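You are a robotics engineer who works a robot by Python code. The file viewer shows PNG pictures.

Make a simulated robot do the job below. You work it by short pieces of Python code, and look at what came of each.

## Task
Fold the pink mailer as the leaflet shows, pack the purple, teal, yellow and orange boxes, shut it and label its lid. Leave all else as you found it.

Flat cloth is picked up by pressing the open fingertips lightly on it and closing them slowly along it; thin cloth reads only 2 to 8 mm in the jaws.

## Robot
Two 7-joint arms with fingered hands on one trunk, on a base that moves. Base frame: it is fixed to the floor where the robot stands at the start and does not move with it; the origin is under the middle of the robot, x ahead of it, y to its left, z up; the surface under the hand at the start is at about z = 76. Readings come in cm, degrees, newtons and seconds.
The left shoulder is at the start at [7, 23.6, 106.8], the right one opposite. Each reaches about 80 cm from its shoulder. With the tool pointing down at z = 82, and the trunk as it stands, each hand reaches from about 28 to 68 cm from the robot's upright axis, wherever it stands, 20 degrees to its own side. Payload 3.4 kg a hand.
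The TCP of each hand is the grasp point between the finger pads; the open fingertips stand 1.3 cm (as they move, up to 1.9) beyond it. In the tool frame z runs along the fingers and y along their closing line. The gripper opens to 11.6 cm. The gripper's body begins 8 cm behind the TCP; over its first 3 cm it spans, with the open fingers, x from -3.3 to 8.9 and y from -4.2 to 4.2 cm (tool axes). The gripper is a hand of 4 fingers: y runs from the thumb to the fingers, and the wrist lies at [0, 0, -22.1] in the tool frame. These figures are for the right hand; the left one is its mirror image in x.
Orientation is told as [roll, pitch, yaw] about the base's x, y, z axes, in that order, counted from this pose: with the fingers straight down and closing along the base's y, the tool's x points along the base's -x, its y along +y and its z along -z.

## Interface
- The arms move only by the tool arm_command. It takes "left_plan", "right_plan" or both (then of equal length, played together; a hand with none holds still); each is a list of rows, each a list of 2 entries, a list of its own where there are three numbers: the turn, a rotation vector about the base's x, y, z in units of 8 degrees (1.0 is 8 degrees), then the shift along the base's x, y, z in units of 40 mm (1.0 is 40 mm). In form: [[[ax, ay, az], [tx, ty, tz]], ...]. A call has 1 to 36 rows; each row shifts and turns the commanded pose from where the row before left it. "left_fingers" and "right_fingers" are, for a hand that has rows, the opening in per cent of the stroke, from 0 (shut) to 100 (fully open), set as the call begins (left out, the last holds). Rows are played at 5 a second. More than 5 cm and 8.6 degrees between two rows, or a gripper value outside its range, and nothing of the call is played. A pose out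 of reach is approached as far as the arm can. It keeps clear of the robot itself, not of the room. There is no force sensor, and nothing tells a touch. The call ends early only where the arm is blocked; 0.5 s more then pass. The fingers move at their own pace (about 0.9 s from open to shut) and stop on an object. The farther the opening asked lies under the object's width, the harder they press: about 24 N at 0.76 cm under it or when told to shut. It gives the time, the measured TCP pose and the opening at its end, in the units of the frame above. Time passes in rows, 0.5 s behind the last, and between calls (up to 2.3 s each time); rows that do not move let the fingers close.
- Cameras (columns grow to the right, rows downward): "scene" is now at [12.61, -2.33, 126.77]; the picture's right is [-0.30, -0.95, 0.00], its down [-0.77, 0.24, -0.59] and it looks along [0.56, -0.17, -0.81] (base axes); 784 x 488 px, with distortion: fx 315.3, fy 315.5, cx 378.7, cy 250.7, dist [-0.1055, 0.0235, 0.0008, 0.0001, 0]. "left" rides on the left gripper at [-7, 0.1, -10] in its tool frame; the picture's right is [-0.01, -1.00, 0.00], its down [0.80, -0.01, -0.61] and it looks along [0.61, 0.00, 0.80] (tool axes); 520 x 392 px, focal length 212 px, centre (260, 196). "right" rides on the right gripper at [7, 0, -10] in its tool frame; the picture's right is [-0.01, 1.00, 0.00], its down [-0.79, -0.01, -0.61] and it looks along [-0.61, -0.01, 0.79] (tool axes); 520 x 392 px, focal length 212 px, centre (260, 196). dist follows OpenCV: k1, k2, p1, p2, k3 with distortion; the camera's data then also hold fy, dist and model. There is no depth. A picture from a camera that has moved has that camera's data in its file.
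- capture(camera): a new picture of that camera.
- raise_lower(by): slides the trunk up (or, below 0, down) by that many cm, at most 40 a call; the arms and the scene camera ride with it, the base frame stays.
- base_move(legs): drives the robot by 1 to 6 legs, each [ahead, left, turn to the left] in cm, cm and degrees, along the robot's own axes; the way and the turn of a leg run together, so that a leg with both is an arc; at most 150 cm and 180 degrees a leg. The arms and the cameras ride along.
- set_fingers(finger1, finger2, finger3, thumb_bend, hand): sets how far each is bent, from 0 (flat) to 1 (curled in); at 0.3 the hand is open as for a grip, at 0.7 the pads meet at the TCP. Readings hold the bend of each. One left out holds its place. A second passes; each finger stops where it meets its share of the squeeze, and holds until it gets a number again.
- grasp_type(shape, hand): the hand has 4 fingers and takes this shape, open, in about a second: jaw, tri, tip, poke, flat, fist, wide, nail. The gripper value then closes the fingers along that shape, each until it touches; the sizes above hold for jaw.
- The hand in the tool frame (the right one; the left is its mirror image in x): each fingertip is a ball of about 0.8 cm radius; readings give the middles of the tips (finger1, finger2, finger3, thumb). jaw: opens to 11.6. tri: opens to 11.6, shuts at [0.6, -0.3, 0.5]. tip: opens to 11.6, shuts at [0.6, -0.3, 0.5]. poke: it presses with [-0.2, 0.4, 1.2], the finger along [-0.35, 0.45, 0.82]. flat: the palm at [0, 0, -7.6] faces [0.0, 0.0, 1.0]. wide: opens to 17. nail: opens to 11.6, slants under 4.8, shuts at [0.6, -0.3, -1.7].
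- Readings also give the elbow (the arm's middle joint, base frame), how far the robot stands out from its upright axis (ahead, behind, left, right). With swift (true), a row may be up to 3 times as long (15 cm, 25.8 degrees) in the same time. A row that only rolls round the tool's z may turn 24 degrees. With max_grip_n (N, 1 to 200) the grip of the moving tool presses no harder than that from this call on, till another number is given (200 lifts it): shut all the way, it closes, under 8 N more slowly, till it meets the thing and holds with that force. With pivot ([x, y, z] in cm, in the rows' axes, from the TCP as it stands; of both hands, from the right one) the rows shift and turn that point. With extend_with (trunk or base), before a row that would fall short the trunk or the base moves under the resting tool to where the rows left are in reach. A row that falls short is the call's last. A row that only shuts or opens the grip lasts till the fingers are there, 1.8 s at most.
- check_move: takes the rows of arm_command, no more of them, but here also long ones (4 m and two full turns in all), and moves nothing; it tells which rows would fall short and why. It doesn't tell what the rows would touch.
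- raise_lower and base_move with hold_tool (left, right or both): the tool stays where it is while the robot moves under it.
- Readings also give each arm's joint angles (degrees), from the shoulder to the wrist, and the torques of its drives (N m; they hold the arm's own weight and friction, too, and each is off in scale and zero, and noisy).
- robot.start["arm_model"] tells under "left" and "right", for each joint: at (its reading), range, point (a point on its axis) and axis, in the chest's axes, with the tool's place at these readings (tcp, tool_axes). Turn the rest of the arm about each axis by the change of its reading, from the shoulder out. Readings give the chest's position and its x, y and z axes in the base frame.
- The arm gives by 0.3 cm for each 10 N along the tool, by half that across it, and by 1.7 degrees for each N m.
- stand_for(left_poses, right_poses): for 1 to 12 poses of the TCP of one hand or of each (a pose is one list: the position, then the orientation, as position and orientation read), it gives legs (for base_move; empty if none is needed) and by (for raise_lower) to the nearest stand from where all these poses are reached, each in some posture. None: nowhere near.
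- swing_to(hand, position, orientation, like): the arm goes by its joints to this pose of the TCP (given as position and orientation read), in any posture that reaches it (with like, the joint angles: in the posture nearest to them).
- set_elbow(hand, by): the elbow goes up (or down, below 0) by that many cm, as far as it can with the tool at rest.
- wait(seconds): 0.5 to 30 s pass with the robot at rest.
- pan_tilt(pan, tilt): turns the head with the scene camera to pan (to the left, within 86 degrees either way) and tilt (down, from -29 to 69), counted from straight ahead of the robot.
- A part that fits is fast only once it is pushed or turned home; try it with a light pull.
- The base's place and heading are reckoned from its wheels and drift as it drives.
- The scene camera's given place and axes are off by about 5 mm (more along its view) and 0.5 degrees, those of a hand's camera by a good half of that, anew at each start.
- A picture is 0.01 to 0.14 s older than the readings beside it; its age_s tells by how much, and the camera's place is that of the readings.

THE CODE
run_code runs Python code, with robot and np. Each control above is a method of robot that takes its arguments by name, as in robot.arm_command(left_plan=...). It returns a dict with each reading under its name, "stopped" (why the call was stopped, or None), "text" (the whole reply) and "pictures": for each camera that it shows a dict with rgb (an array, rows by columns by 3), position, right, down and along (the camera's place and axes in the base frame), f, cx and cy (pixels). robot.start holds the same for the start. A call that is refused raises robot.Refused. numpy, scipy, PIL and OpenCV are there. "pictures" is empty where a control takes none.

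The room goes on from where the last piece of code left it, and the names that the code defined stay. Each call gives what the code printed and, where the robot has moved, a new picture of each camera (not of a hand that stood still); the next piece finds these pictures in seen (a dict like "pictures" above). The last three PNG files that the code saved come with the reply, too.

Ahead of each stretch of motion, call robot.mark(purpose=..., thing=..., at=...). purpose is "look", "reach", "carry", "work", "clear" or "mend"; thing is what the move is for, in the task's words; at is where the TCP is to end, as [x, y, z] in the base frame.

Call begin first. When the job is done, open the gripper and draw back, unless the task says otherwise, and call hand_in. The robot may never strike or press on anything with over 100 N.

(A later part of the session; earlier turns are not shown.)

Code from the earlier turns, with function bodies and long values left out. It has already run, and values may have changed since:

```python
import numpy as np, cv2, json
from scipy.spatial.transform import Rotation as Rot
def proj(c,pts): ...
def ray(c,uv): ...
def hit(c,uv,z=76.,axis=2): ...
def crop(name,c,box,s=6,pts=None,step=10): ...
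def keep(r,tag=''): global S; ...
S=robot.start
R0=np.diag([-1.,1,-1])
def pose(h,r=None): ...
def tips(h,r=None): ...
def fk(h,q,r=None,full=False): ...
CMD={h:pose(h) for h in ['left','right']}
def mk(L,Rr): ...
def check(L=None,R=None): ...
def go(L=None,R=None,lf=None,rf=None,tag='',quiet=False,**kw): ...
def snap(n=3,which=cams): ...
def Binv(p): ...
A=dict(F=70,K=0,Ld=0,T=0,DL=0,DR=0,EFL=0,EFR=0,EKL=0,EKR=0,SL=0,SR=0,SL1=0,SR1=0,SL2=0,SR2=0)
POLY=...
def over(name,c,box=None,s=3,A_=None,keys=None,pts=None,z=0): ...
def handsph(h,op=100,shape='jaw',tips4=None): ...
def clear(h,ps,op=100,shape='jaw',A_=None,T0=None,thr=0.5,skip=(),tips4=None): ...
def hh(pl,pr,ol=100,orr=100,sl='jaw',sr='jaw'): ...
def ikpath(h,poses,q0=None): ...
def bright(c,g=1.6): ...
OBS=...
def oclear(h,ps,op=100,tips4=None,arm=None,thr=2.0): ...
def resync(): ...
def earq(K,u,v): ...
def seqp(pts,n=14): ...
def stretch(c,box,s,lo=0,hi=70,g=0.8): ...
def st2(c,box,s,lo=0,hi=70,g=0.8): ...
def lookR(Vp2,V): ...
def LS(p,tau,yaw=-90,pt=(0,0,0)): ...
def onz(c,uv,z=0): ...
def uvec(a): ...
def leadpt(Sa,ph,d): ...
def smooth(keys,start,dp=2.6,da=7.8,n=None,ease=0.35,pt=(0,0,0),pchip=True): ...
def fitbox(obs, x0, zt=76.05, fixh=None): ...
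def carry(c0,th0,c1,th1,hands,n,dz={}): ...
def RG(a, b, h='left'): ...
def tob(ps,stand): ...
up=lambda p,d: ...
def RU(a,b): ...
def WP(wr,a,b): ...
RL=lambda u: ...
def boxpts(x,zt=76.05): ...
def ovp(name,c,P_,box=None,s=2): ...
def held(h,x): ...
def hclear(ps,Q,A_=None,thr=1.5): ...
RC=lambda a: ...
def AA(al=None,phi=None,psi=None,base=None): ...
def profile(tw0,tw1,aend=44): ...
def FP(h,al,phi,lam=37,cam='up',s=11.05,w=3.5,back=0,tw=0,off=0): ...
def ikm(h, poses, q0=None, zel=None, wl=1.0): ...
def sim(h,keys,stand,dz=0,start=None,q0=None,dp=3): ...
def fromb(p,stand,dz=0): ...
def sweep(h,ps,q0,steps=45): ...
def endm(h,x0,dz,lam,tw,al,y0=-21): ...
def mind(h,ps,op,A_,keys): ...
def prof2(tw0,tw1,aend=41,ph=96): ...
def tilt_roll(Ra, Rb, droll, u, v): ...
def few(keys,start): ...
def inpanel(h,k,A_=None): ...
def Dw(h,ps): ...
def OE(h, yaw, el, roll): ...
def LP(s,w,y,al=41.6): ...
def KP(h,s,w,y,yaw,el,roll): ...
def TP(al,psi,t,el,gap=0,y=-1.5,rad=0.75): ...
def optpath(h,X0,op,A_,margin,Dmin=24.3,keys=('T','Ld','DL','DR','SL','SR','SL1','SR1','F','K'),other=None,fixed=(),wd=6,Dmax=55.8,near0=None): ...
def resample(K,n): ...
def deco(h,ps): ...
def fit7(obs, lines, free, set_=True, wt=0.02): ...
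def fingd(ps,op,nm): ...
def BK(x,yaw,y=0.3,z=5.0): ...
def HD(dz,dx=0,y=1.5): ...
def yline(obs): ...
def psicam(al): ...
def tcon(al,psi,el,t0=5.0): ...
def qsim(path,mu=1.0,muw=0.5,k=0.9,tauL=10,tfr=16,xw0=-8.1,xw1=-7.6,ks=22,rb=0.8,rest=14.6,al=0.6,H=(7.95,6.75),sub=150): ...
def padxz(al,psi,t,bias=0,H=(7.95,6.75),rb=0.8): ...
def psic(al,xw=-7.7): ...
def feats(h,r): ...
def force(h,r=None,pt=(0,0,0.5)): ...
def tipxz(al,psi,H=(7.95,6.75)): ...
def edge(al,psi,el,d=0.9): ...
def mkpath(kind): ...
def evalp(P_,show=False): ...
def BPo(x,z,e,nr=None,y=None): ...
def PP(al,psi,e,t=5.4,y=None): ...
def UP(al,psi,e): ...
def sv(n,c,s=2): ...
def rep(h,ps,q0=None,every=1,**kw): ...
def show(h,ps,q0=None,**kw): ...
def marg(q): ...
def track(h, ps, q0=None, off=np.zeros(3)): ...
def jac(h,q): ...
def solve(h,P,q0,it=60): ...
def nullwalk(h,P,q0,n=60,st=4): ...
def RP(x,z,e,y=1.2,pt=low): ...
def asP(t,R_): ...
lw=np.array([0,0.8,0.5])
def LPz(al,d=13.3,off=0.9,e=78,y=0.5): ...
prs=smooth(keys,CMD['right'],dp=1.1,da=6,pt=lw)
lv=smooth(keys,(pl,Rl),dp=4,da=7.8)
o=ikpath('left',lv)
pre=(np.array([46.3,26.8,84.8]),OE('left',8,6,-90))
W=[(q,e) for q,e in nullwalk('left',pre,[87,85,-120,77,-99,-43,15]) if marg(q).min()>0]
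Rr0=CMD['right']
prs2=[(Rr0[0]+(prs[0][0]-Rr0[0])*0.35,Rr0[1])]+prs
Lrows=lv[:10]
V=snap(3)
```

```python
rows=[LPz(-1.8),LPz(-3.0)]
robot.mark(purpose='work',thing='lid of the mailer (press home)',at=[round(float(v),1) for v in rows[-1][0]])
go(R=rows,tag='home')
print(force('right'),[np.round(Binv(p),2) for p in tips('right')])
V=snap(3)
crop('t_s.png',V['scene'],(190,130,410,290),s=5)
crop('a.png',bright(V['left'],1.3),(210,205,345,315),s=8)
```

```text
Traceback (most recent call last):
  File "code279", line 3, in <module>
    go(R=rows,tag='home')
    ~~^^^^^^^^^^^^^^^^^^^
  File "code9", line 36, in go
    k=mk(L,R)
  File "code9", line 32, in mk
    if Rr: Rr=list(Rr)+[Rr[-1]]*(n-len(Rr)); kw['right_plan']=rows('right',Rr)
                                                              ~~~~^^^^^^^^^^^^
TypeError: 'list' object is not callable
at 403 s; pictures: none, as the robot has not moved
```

```python
import dis
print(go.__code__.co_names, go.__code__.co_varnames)
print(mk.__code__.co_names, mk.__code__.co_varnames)
import gc
for ob in gc.get_objects():
    if getattr(ob,'__name__',None)=='rows' and callable(ob): print('found',ob)
dis.dis(go)
```

```text
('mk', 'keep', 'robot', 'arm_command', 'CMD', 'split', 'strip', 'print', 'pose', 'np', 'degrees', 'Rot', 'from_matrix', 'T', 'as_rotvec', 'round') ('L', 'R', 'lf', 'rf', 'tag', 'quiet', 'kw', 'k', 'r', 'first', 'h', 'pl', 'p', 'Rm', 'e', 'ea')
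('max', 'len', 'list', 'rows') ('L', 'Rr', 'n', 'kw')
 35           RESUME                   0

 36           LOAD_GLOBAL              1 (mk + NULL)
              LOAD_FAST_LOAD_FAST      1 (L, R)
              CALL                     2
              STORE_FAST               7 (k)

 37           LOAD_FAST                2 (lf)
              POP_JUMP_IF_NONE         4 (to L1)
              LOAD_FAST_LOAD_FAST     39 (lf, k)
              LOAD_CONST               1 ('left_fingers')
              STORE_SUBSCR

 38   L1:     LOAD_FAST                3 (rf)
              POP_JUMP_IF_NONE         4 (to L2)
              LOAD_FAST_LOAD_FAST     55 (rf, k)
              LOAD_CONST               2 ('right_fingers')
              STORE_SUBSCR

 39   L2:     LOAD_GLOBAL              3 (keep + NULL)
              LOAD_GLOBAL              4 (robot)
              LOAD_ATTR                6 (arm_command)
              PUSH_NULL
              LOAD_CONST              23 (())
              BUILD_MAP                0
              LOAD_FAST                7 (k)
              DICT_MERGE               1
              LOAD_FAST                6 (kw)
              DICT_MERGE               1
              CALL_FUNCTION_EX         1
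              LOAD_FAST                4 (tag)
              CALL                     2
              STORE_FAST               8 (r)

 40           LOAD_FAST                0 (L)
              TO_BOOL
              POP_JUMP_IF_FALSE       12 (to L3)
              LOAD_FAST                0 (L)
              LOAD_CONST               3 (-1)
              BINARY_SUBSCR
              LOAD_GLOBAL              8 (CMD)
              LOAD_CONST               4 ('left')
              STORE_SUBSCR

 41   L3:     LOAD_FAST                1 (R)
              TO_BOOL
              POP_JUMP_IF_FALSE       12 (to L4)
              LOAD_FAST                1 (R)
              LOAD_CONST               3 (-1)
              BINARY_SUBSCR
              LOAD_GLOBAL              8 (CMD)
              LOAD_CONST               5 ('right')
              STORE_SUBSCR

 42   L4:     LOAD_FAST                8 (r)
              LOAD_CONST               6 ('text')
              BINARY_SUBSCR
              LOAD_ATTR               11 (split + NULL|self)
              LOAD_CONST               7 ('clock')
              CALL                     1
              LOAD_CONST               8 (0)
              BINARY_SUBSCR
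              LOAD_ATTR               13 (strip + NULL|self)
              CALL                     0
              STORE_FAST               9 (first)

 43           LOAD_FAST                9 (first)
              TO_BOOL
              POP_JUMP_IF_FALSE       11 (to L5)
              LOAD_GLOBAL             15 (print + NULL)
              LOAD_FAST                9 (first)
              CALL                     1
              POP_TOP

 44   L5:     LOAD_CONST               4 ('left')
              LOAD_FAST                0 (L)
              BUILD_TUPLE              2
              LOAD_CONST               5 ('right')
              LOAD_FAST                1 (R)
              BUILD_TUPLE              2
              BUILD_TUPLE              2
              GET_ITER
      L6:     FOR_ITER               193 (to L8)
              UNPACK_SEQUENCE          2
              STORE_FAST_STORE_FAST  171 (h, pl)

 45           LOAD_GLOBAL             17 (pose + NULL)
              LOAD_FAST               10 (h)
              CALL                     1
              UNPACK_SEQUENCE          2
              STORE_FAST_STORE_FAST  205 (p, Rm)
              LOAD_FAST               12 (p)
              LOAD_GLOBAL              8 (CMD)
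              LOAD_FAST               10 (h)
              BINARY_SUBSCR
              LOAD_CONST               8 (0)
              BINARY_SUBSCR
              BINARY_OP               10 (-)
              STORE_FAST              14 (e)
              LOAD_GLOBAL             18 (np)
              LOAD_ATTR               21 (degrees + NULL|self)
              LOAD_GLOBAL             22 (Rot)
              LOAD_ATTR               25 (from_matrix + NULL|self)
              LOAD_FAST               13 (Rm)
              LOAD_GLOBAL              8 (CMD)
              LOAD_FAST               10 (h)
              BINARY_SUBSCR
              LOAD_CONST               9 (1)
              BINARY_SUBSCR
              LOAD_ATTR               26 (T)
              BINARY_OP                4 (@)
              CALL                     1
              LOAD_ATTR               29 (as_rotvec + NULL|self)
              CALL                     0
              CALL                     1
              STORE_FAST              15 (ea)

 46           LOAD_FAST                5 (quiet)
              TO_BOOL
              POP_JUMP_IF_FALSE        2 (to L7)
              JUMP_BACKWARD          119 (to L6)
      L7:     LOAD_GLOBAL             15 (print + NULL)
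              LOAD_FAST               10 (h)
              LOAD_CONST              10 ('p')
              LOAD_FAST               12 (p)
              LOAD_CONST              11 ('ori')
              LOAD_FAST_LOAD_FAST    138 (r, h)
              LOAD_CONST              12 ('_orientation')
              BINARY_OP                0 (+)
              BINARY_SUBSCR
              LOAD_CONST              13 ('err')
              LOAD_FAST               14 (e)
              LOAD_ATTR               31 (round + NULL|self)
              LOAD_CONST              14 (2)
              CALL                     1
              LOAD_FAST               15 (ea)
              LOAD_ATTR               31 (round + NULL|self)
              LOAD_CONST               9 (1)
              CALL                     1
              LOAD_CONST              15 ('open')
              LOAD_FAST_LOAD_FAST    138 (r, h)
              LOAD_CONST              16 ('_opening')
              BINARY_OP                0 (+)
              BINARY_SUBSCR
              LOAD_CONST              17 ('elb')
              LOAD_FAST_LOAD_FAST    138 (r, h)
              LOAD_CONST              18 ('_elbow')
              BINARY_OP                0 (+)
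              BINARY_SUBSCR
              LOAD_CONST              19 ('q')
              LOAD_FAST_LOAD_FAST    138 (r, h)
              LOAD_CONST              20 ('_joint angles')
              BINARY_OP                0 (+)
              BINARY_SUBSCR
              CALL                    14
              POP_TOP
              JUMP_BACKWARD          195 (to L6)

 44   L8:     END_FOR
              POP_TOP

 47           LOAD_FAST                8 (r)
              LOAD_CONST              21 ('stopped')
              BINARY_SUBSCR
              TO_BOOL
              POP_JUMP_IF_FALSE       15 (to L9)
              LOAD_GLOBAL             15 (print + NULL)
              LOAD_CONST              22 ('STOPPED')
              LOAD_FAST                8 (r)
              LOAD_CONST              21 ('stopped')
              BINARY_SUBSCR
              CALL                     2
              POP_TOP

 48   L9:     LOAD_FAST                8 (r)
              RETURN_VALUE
at 403 s; pictures: none, as the robot has not moved
```

```python
def rows(h,ps):
    p0,R_0=CMD[h]; out=[]
    for p,R_ in ps:
        out.append([(np.degrees(Rot.from_matrix(R_@R_0.T).as_rotvec())/8).tolist(),((np.asarray(p)-p0)/4).tolist()]); p0,R_0=np.asarray(p),R_
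    return out
hm=[LPz(-1.8),LPz(-3.0)]
print(rows('right',hm))
tst=[RP(-3,12,60,2,lw)]
print(check(R=tst), np.round(tst[0][0]+tst[0][1]@[1.9,0.6,0.5],1))
```

```text
[[[0.0, 0.0, 0.0], [-0.003252034699640305, 7.478344823486083e-05, -0.0697207787732097]], [[0.0, 0.0, 0.0], [-0.0017915855623513721, 4.119911333511084e-05, -0.06977361133552051]]]
every row is in reach
right fingertips at the last pose, as now bent (base frame): [[45.3, -21.3, 88.4], [45.5, -17.5, 88.5], [46.3, -17.5, 88.9], [46.2, -21.2, 88.9]]
None [ 45.5 -21.3  88.3]
at 403 s; pictures: scene
```

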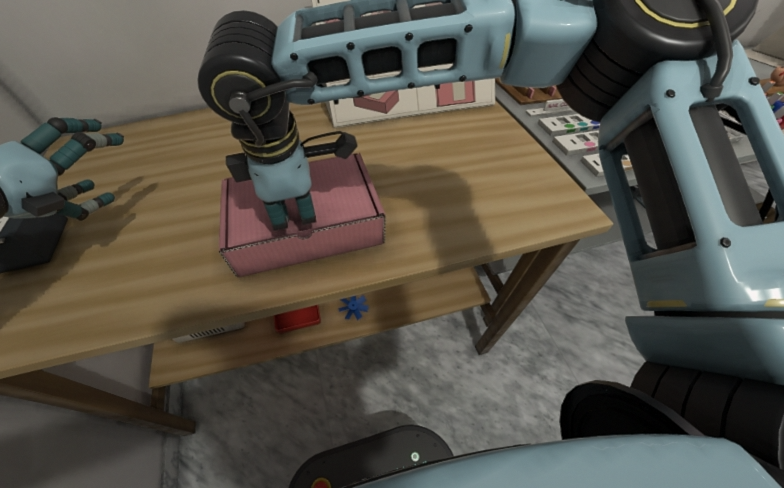

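```python
robot.mark(purpose='work',thing='lid of the mailer (press home)',at=[round(float(v),1) for v in hm[-1][0]])
go(R=hm,tag='home')
print(force('right'),[np.round(Binv(p),2) for p in tips('right')])
V=snap(3)
crop('t_s.png',V['scene'],(190,130,410,290),s=5)
crop('a.png',bright(V['left'],1.3),(210,205,345,315),s=8)
```

```text
left p [54.63  5.01 91.43] ori [-61.5, -25.1, 51.2] err [-0.04 -0.01 -0.02] [-0.1  0.1  0.1] open 8.17 elb [10.41, 29.25, 98.9] q [108.1, 81.2, -102.0, 118.3, -103.8, 31.3, -7.0]
right p [ 43.32 -20.79  84.27] ori [-12.3, 0.0, 88.6] err [-0.05  0.02  0.41] [-0.  -0.3 -0.1] open 0.0 elb [28.6, -49.22, 108.67] q [117.2, 16.6, -103.8, 97.0, -76.7, 79.6, 79.3]
[ -0.3   0.9 -10.2] [array([-5.51, -1.41,  7.55]), array([-5.51,  2.44,  7.45]), array([-4.57,  2.41,  7.72]), array([-4.62, -1.3 ,  7.73])]
at 404 s; pictures: scene, t_s.png, a.png
```

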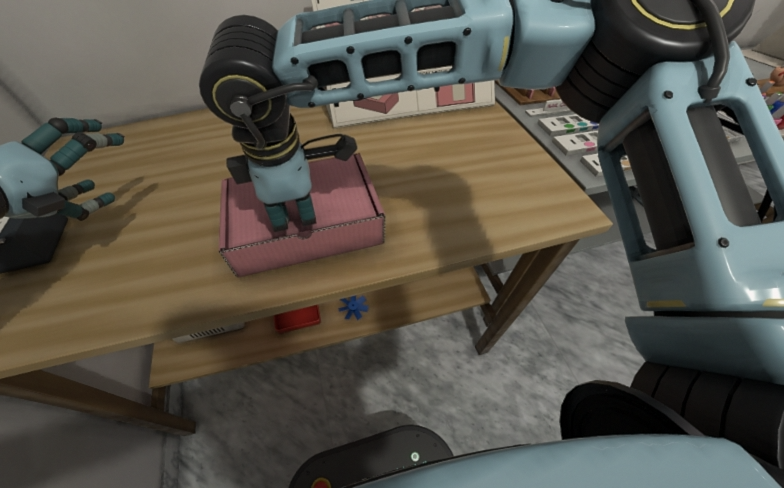

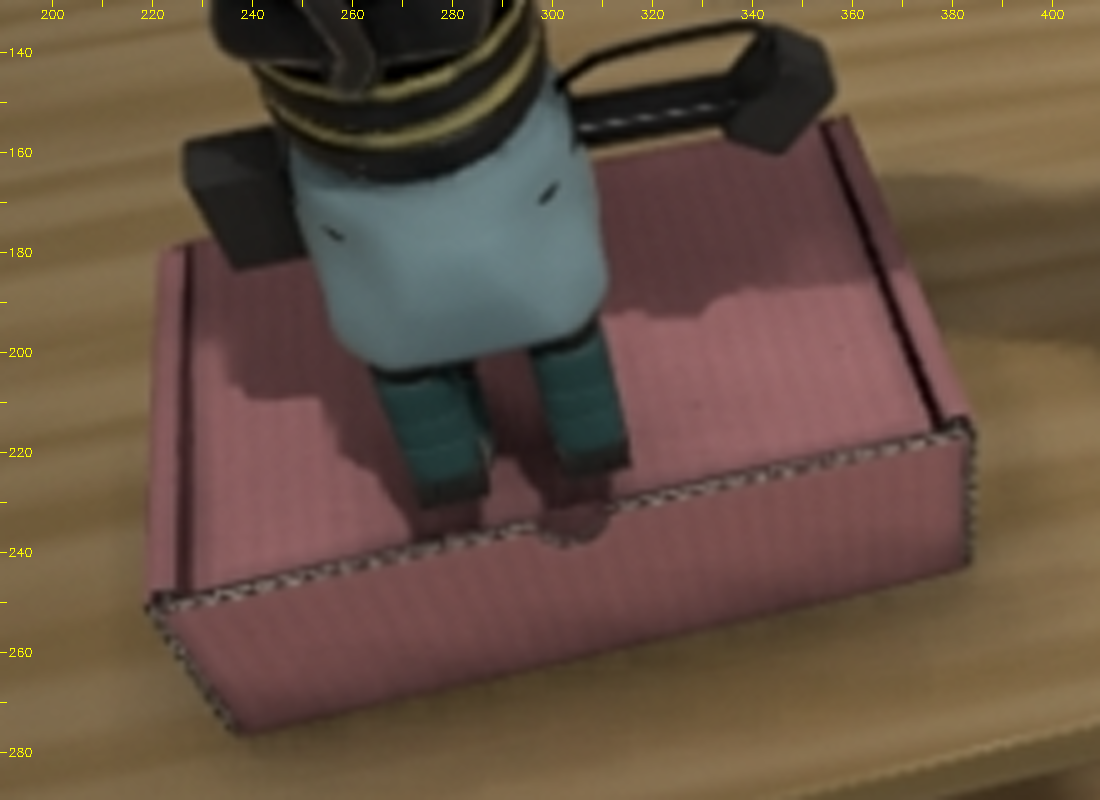

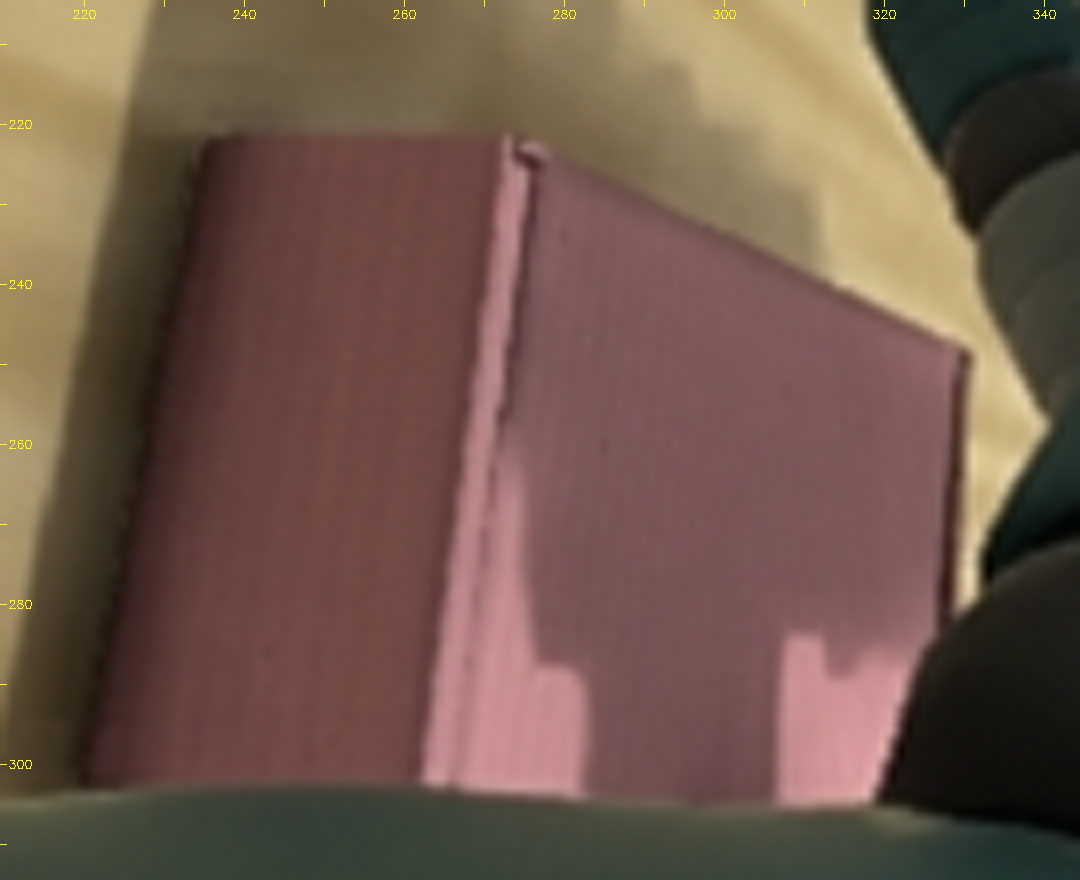

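```python
def rpy(R_): return np.degrees(Rot.from_matrix(R_@R0.T).as_euler('xyz'))
print(rpy(pose('left')[1]),S['left_orientation'])
pre=(np.array([46.3,26.8,85.2]),OE('left',8,6,-90))
qt,e=solve('left',pre,[62,111,-88,126,-42,-29,-47]); print(np.round(qt),e,rpy(pre[1]))
qa=np.array(S['left_joint angles'])
for s in np.linspace(0,1,9):
    q=qa+(qt-qa)*s; p1,R1,pts,_=fk('left',q,full=True)
    P_,Rr_,N=handsph('left',72,'jaw',None); w=p1+P_@R1.T
    print(np.round(p1,1),'minz',round((w[:,2]-Rr_).min(),1),'maxy',round((w[:,1]+Rr_).max(),1),oclear('left',(p1,R1),72,thr=3))
assert np.abs(rpy(pose('left')[1])-S['left_orientation']).max()<0.2
robot.mark(purpose='reach',thing='label',at=[46.3,26.8,85.2])
r=keep(robot.swing_to(hand='left',position=pre[0].tolist(),orientation=rpy(pre[1]).tolist(),like=qt.tolist()),'swing')
print(r['stopped'],r['left_position'],r['left_orientation'],r['left_joint angles'],r['left_elbow'])
CMD['left']=pre
V=snap(3)
sv('a.png',bright(V['left'],1.2))
```

```text
[-61.5 -25.1  51.2] [-61.5, -25.1, 51.2]
[ 62. 111. -88. 126. -43. -29. -48.] 2.4706000302749508e-05 [-8.40000000e+01 -1.27222187e-14  9.66826644e+01]
[54.4  5.2 91.7] minz 85.9 maxy 19.1 
[53.3  5.  90.4] minz 84.5 maxy 20.6 
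[52.4  5.8 89.6] minz 83.6 maxy 22.1 
[51.8  7.4 89.2] minz 83.2 maxy 23.5 
[51.2  9.9 88.8] minz 82.8 maxy 24.9 
[50.6 13.3 88.2] minz 82.3 maxy 26.2 
[49.7 17.4 87.4] minz 81.4 maxy 28.7 
[48.3 21.9 86.4] minz 80.4 maxy 31.6 label/f1tip 2.3
[46.3 26.8 85.2] minz 79.3 maxy 34.6 
None [46.37, 26.75, 85.15] [-83.9, 0.1, 96.7] [59.9, 111.5, -86.2, 126.8, -44.0, -29.8, -45.6] [-2.63, 29.23, 101.19]
at 406 s; pictures: scene, left, a.png
```

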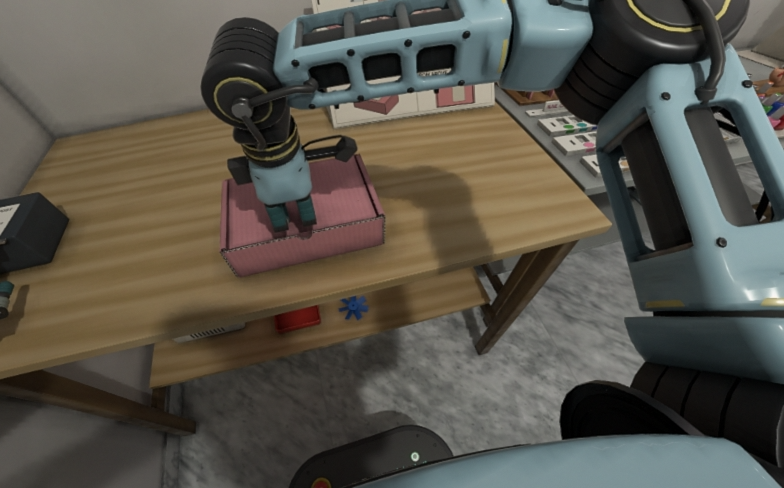

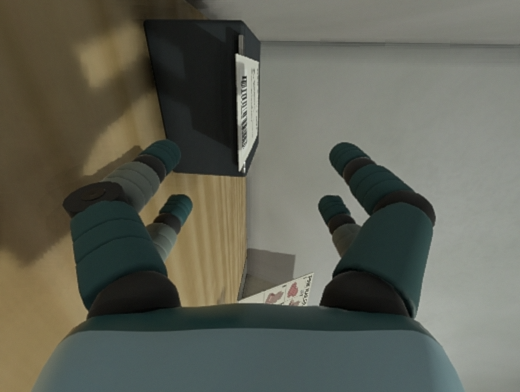

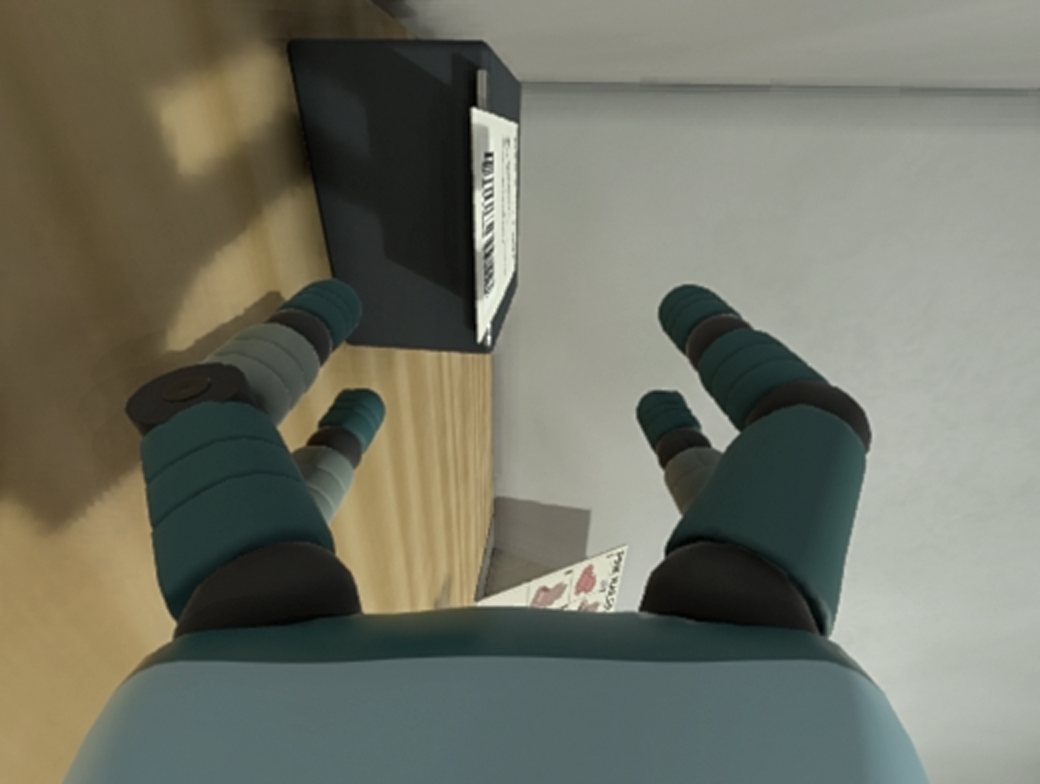

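```python
crop('a.png',V['left'],(215,25,285,185),s=7)
c=V['left']; VP=V
print(np.round(c['position'],2))
for nm,uv in (('nearL',(235.3,53.5)),('nearR',(238.3,171.5)),('farL',(258.6,61.5)),('farR',(258.3,134))):
    o_,d=c['position'],ray(c,uv); d=np.array(d).reshape(-1)[-3:]
    x=50.15 if 'near' in nm else 61.55
    print(nm,np.round(o_+d*(x-o_[0])/d[0],2))
```

```text
[35.39 32.72 86.6 ]
nearL [50.15 33.47 83.64]
nearR [50.15 25.92 83.58]
farL [61.55 33.39 83.81]
farR [61.55 25.87 83.9 ]
at 406 s; pictures: a.png
```

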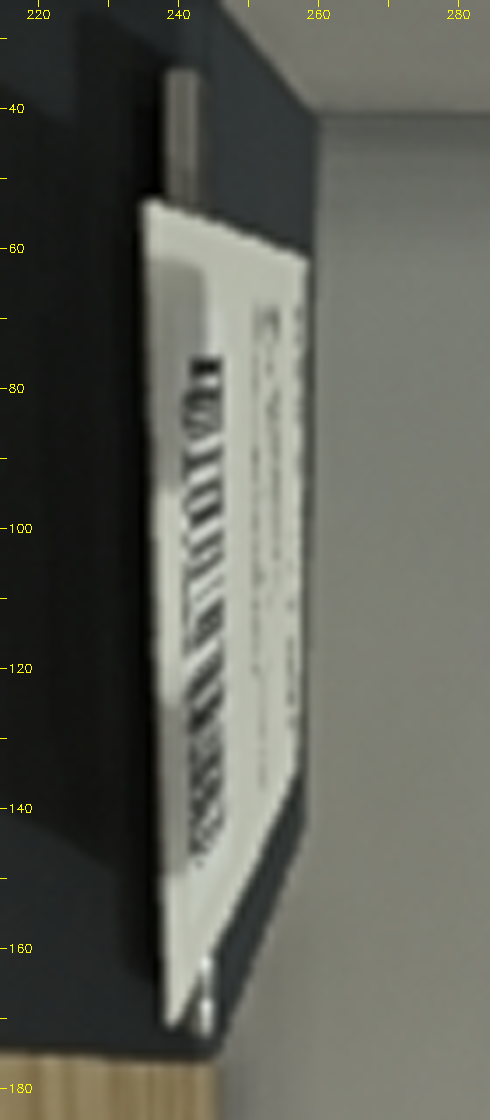

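```python
T_=tips('left'); print(np.round(proj(c,T_),1))
crop('a.png',bright(c,1.4),(140,125,380,235),s=5,pts=proj(c,T_))
# dispenser foot on the table as a height check
for uv in ((144.5,20.5),(172,171.5)):
    print(np.round(hit(c,uv,76.05),2))
for uv in ((241.5,20.5),(245.5,176)):
    d=np.array(ray(c,uv)).reshape(-1)[-3:]; print(np.round(c['position']+d*(53.25-c['position'][0])/d[0],2))
```

```text
[[161.3 152.5]
 [176.7 206.4]
 [328.5 205.8]
 [340.  157. ]]
Traceback (most recent call last):
  File "code285", line 2, in <module>
    crop('a.png',bright(c,1.4),(140,125,380,235),s=5,pts=proj(c,T_))
    ~~~~^^^^^^^^^^^^^^^^^^^^^^^^^^^^^^^^^^^^^^^^^^^^^^^^^^^^^^^^^^^^
  File "code3", line 16, in crop
    for u,v in proj(c,pts): cv2.drawMarker(im,f(u,v),(0,255,0),cv2.MARKER_CROSS,9,1)
               ~~~~^^^^^^^
  File "code2", line 6, in proj
    q=(pts-np.array(c['position']))@camR(c).T
       ~~~^~~~~~~~~~~~~~~~~~~~~~~~
ValueError: operands could not be broadcast together with shapes (4,2) (3,)
at 406 s; pictures: none, as the robot has not moved
```

```python
def ballpts(T_,c,r=0.8):
    out=[]
    for t in T_:
        d=t-c['position']; d/=np.linalg.norm(d); a=np.cross(d,[0,0,1.]); a/=np.linalg.norm(a); b=np.cross(d,a)
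        out+=[t+r*(np.cos(k)*a+np.sin(k)*b) for k in np.linspace(0,6.28,10)[:-1]]
    return np.array(out)
crop('a.png',bright(c,1.4),(140,125,380,235),s=5,pts=ballpts(T_,c))
for uv in ((144.5,20.5),(172,171.5)):
    print(np.round(hit(c,uv,76.05),2))
for uv in ((241.5,20.5),(245.5,176)):
    d=np.array(ray(c,uv)).reshape(-1)[-3:]; print(np.round(c['position']+d*(53.25-c['position'][0])/d[0],2))
```

```text
[[54.52 35.61 76.05]]
[[53.96 23.72 76.05]]
[53.25 35.46 83.51]
[53.25 24.07 83.62]
at 406 s; pictures: a.png
```

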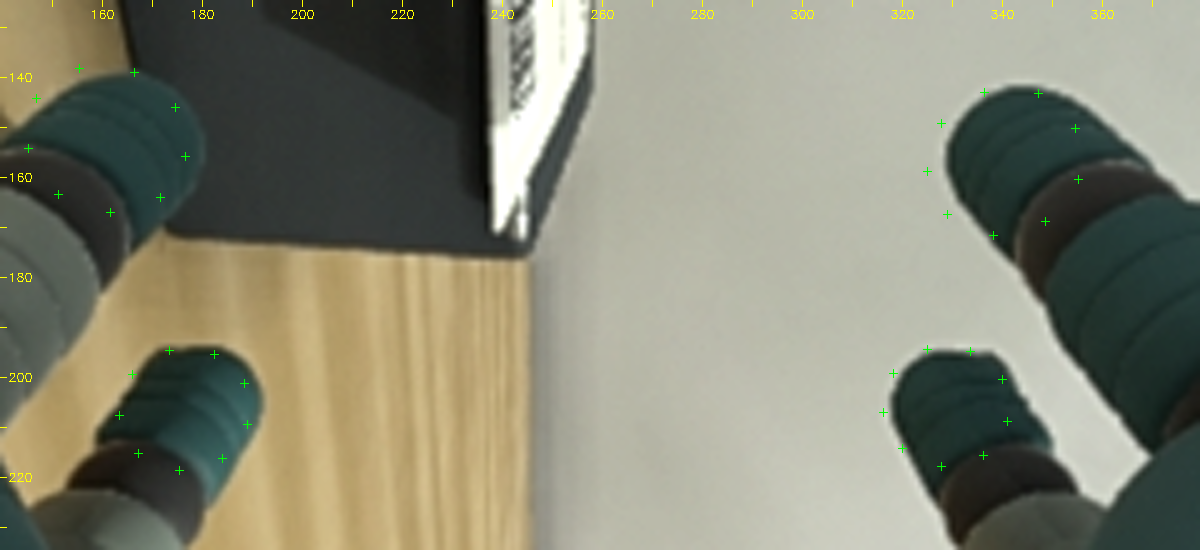

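```python
pl,Rl=pose('left'); print(np.round((tips('left')-pl)@Rl,2))
Rg=OE('left',5,2,-90); pg=np.array([51.15,29.3,83.38])-Rg@[0,0,0.5]
ap=smooth([(pg-2.6*Rg[:,2]+[0,-0.2,0.1],Rg),(pg,Rg)],CMD['left'],n=6)
wait_=smooth([RP(-5.2,10.0,78,0.3,lw),RP(3.5,16.5,78,-2.0,lw)],CMD['right'],n=6)
for P in ap:
    P_,Rr_,N=handsph('left',28,'jaw',None); w=P[0]+P_@P[1].T
    print(np.round(P[0],1),'minz',round((w[:,2]-Rr_).min(),1),'maxy',round((w[:,1]+Rr_).max(),1),oclear('left',P,28,thr=1.2))
o=show('left',ap[-1:]); o=show('right',wait_)
check(L=ap,R=wait_)
```

```text
[[-1.91  5.01  0.51]
 [ 1.88  4.99  0.37]
 [ 1.92 -5.06  0.52]
 [-1.78 -4.89  0.32]]
[46.5 27.4 84.7] minz 79.6 maxy 35.3 
[47.1 28.2 84.1] minz 78.8 maxy 36.3 
[47.9 28.8 83.6] minz 78.2 maxy 37.1 
[48.8 29.1 83.5] minz 78.1 maxy 37.4 
[49.9 29.2 83.4] minz 78.0 maxy 37.6 
[50.7 29.3 83.4] minz 78.0 maxy 37.6 disp/f2tip 1.1
[50.7 29.3 83.4] [ 64 100 -92 111 -63 -28 -29] elb [ 1.5 30.2 98.1] wr [28.6 27.8 84.2] 0.0
[ 43.5 -20.9  85.5] [ 117   17 -103   95  -76   81   77] elb [ 28.3 -49.3 109.2] wr [ 38.9 -20.8 107.2] 0.0
[ 44.1 -21.1  87.7] [ 119   17 -101   92  -74   83   75] elb [ 28.  -49.3 109.9] wr [ 39.5 -21.  109.4] 0.0
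[ 45.6 -21.6  89.9] [ 119   16 -100   87  -73   86   71] elb [ 27.9 -49.  110.3] wr [ 41.  -21.5 111.5] 0.0
[ 47.9 -22.3  91.7] [ 119   15 -100   80  -72   88   66] elb [ 27.9 -48.3 110.4] wr [ 43.3 -22.2 113.3] 0.0
[ 50.6 -23.   92.9] [ 119   12 -100   72  -72   90   59] elb [ 28.2 -47.3 110.2] wr [ 46.  -22.9 114.5] 0.0
[ 52.5 -23.5  93.4] [ 118   10 -100   65  -73   90   55] elb [ 28.4 -46.3 109.9] wr [ 47.9 -23.4 115.1] 0.0
every row is in reach
left fingertips at the last pose, as now bent (base frame): [[50.9, 31.2, 78.4], [51.0, 27.4, 78.4], [51.4, 27.4, 88.4], [51.1, 31.1, 88.3]]
right fingertips at the last pose, as now bent (base frame): [[51.9, -25.4, 92.9], [52.0, -21.6, 92.9], [52.8, -21.6, 93.1], [52.8, -25.3, 93.1]]
at 406 s; pictures: scene
```

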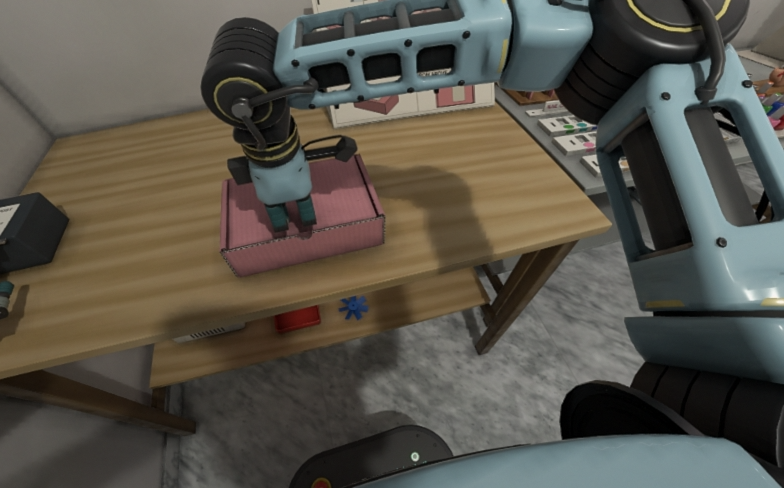

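```python
robot.mark(purpose='reach',thing='label',at=[round(float(v),1) for v in ap[-1][0]])
go(L=ap,R=wait_,lf=18,tag='label approach')
print(np.round(tips('left'),2))
V=snap(3); VG=V
c=V['left']
crop('a.png',bright(c,1.2),(190,20,330,260),s=5,pts=ballpts(tips('left'),c))
over('t_r.png',bright(V['right'],1.3),s=2,keys=['Ld','F','SL1','SR1'])
crop('t_s.png',V['scene'],(190,130,410,290),s=5)
```

```text
left p [50.72 29.3  83.26] ori [-88.0, 0.0, 93.6] err [ 0.07  0.03 -0.14] [-0.  -0.  -0.1] open 1.93 elb [1.38, 29.83, 98.49] q [63.7, 101.2, -91.4, 111.5, -63.9, -28.9, -28.0]
right p [ 52.58 -23.47  93.3 ] ori [-12.0, 0.1, 88.6] err [ 0.11  0.05 -0.1 ] [-0.1  0.  -0.1] open 0.0 elb [28.9, -46.68, 109.69] q [118.2, 11.1, -99.5, 66.9, -73.3, 90.8, 56.3]
[[51.03 31.17 81.38]
 [51.22 27.4  81.46]
 [51.36 27.39 85.11]
 [51.16 31.15 85.05]]
at 409 s; pictures: scene, right, left, a.png, t_r.png, t_s.png
```

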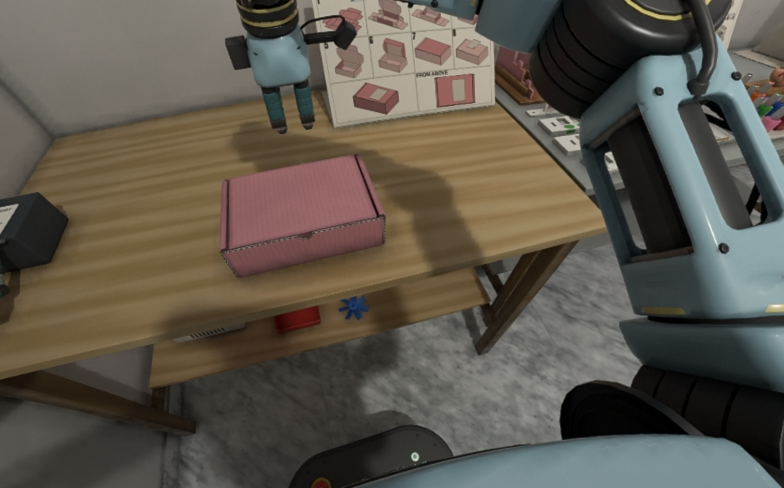

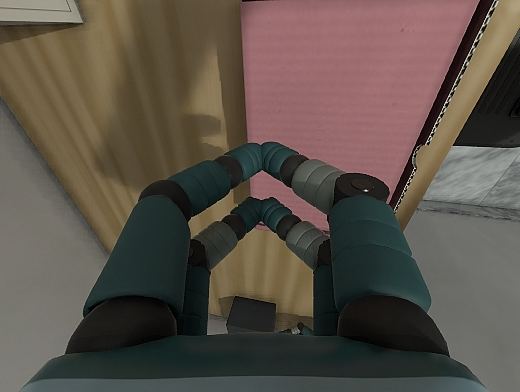

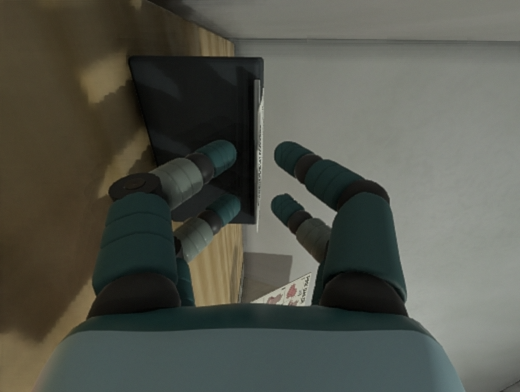

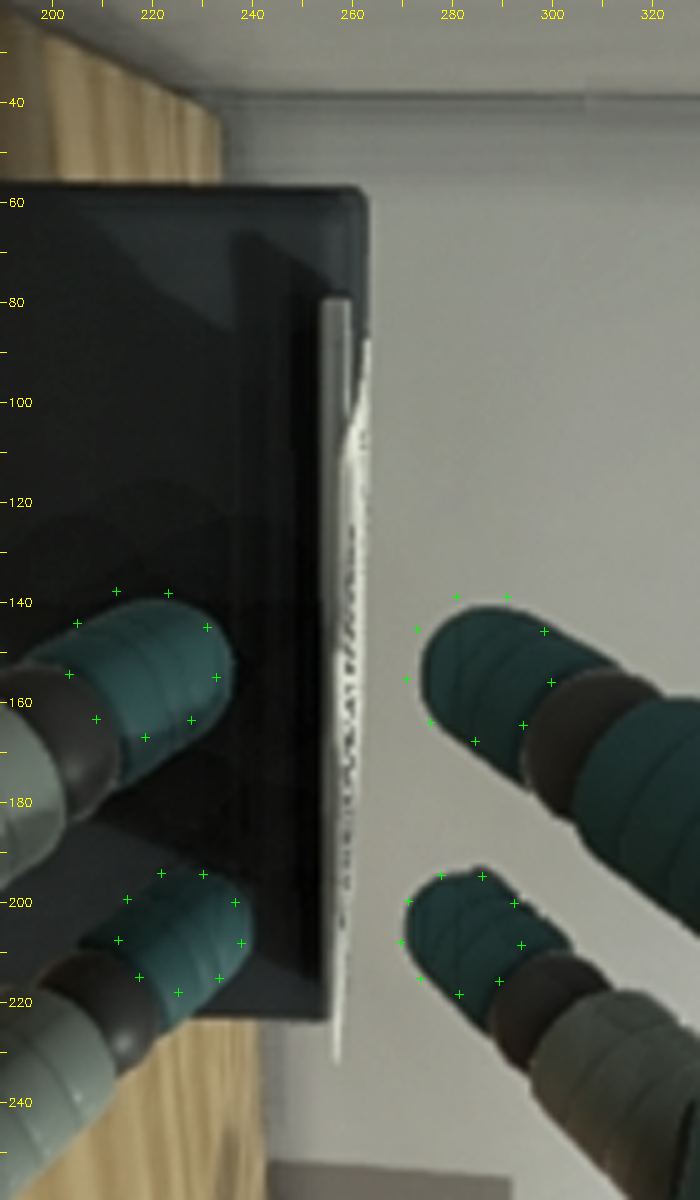

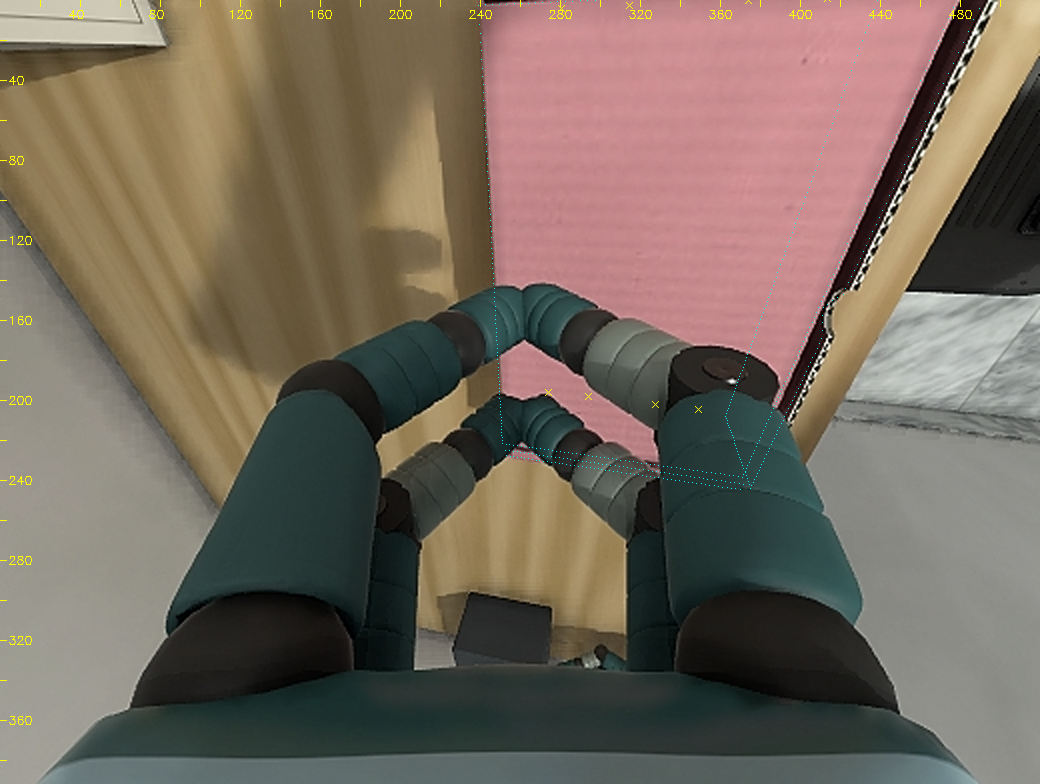

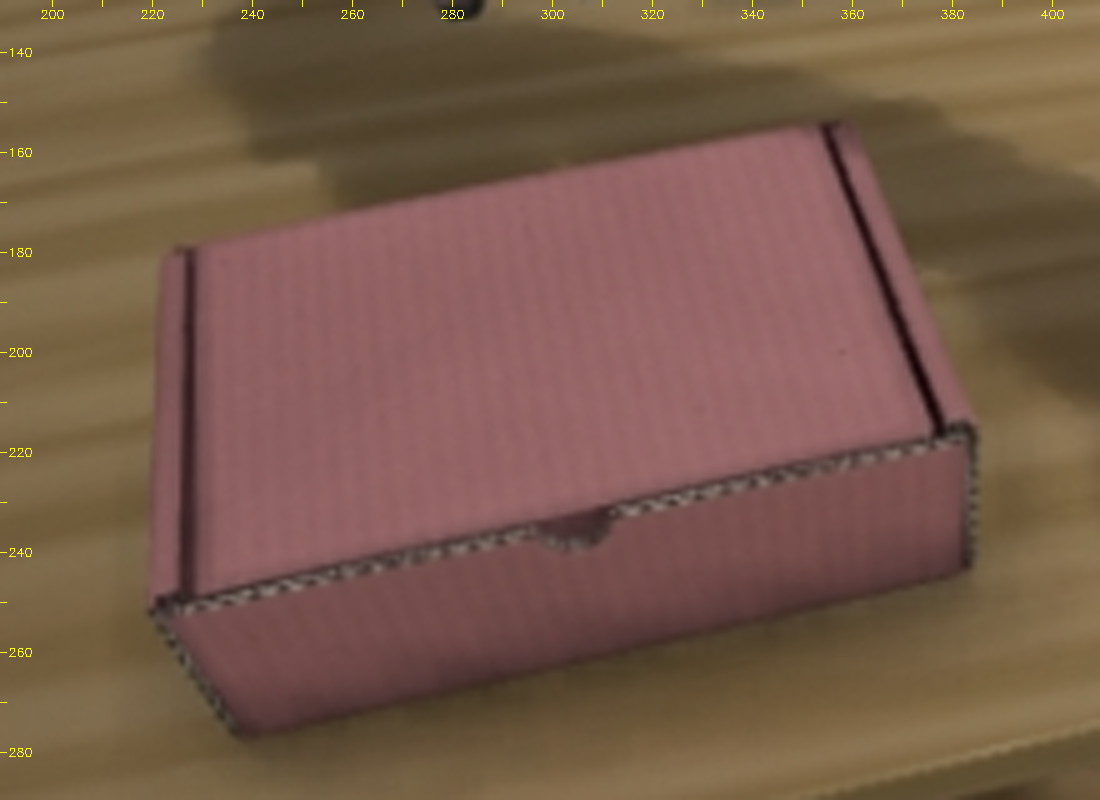

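```python
P=(CMD['left'][0]+[0,0,0.1],CMD['left'][1])
robot.mark(purpose='reach',thing='label (pinch its free end)',at=[round(float(v),1) for v in P[0]])
go(L=[P,P,P],lf=0,max_grip_n=10,tag='label pinch')
print(np.round(tips('left'),2),force('left'))
V=snap(3)
c=V['left']
crop('a.png',bright(c,1.2),(190,20,330,260),s=5)
```

```text
left p [50.5  29.27 83.4 ] ori [-88.0, 0.0, 93.6] err [-0.15  0.   -0.1 ] [-0.  -0.  -0.1] open 0.0 elb [1.38, 29.83, 98.49] q [63.8, 101.3, -91.3, 111.5, -63.8, -28.8, -28.0]
right p [ 52.42 -23.6   93.35] ori [-12.0, 0.1, 88.6] err [-0.05 -0.08 -0.05] [-0.1  0.  -0.1] open 0.0 elb [28.72, -47.27, 109.8] q [118.2, 11.1, -99.5, 66.8, -73.3, 90.9, 56.3]
[[50.89 31.22 82.78]
 [51.14 27.37 82.71]
 [51.19 27.33 84.12]
 [51.   31.1  84.15]] [ 4.3  1.3 -0.7]
at 410 s; pictures: scene, left, a.png
```

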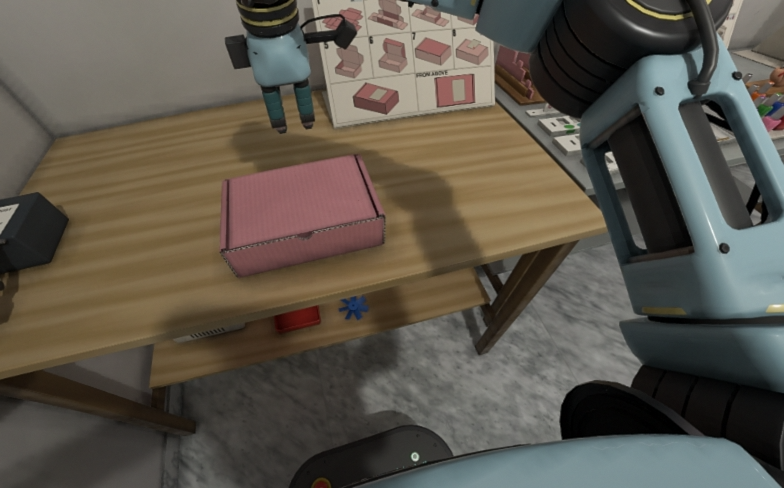

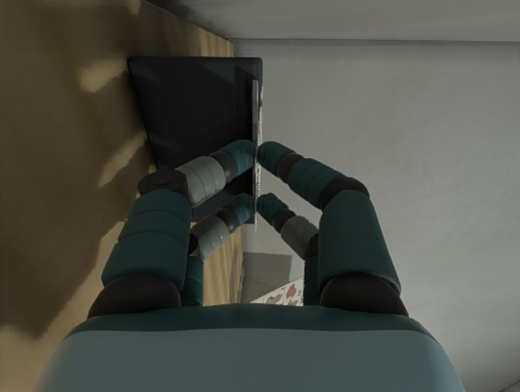

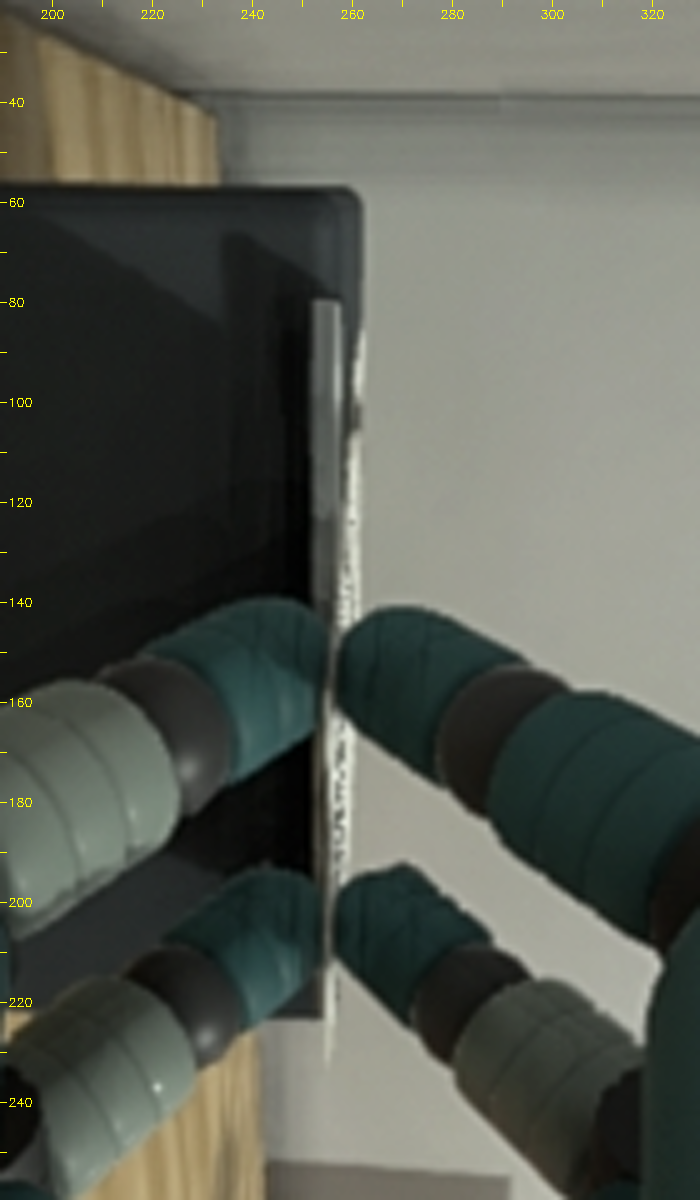

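```python
p0,Rg=CMD['left']
lf_=[(p0+d,Rg) for d in (np.array([-0.25,0,0.3]),np.array([-0.7,-0.1,1.0]),np.array([-1.2,-0.4,2.0]),np.array([-1.5,-1.0,3.2]))]
robot.mark(purpose='carry',thing='label',at=[round(float(v),1) for v in lf_[-1][0]])
go(L=lf_,tag='label lift')
print(np.round(tips('left'),2),force('left'))
V=snap(3)
c=V['left']
crop('a.png',bright(c,1.2),(150,20,330,260),s=5)
crop('b.png',bright(V['scene'],1.3),(0,160,110,330),s=6)
```

```text
left p [49.08 28.23 86.6 ] ori [-87.9, 0.0, 93.6] err [-0.07 -0.04 -0.1 ] [-0.   0.1 -0.1] open 0.0 elb [-0.85, 29.7, 99.86] q [63.8, 107.0, -87.3, 118.4, -56.5, -26.1, -34.2]
right p [ 52.42 -23.61  93.35] ori [-12.0, 0.1, 88.6] err [-0.05 -0.09 -0.05] [-0.1  0.  -0.1] open 0.0 elb [28.72, -47.27, 109.8] q [118.2, 11.1, -99.5, 66.8, -73.3, 90.9, 56.3]
[[49.36 30.18 86.  ]
 [49.49 26.39 85.99]
 [49.73 26.4  87.06]
 [49.38 30.04 87.08]] [-1.2 -0.3  0.9]
at 411 s; pictures: scene, left, a.png, b.png
```

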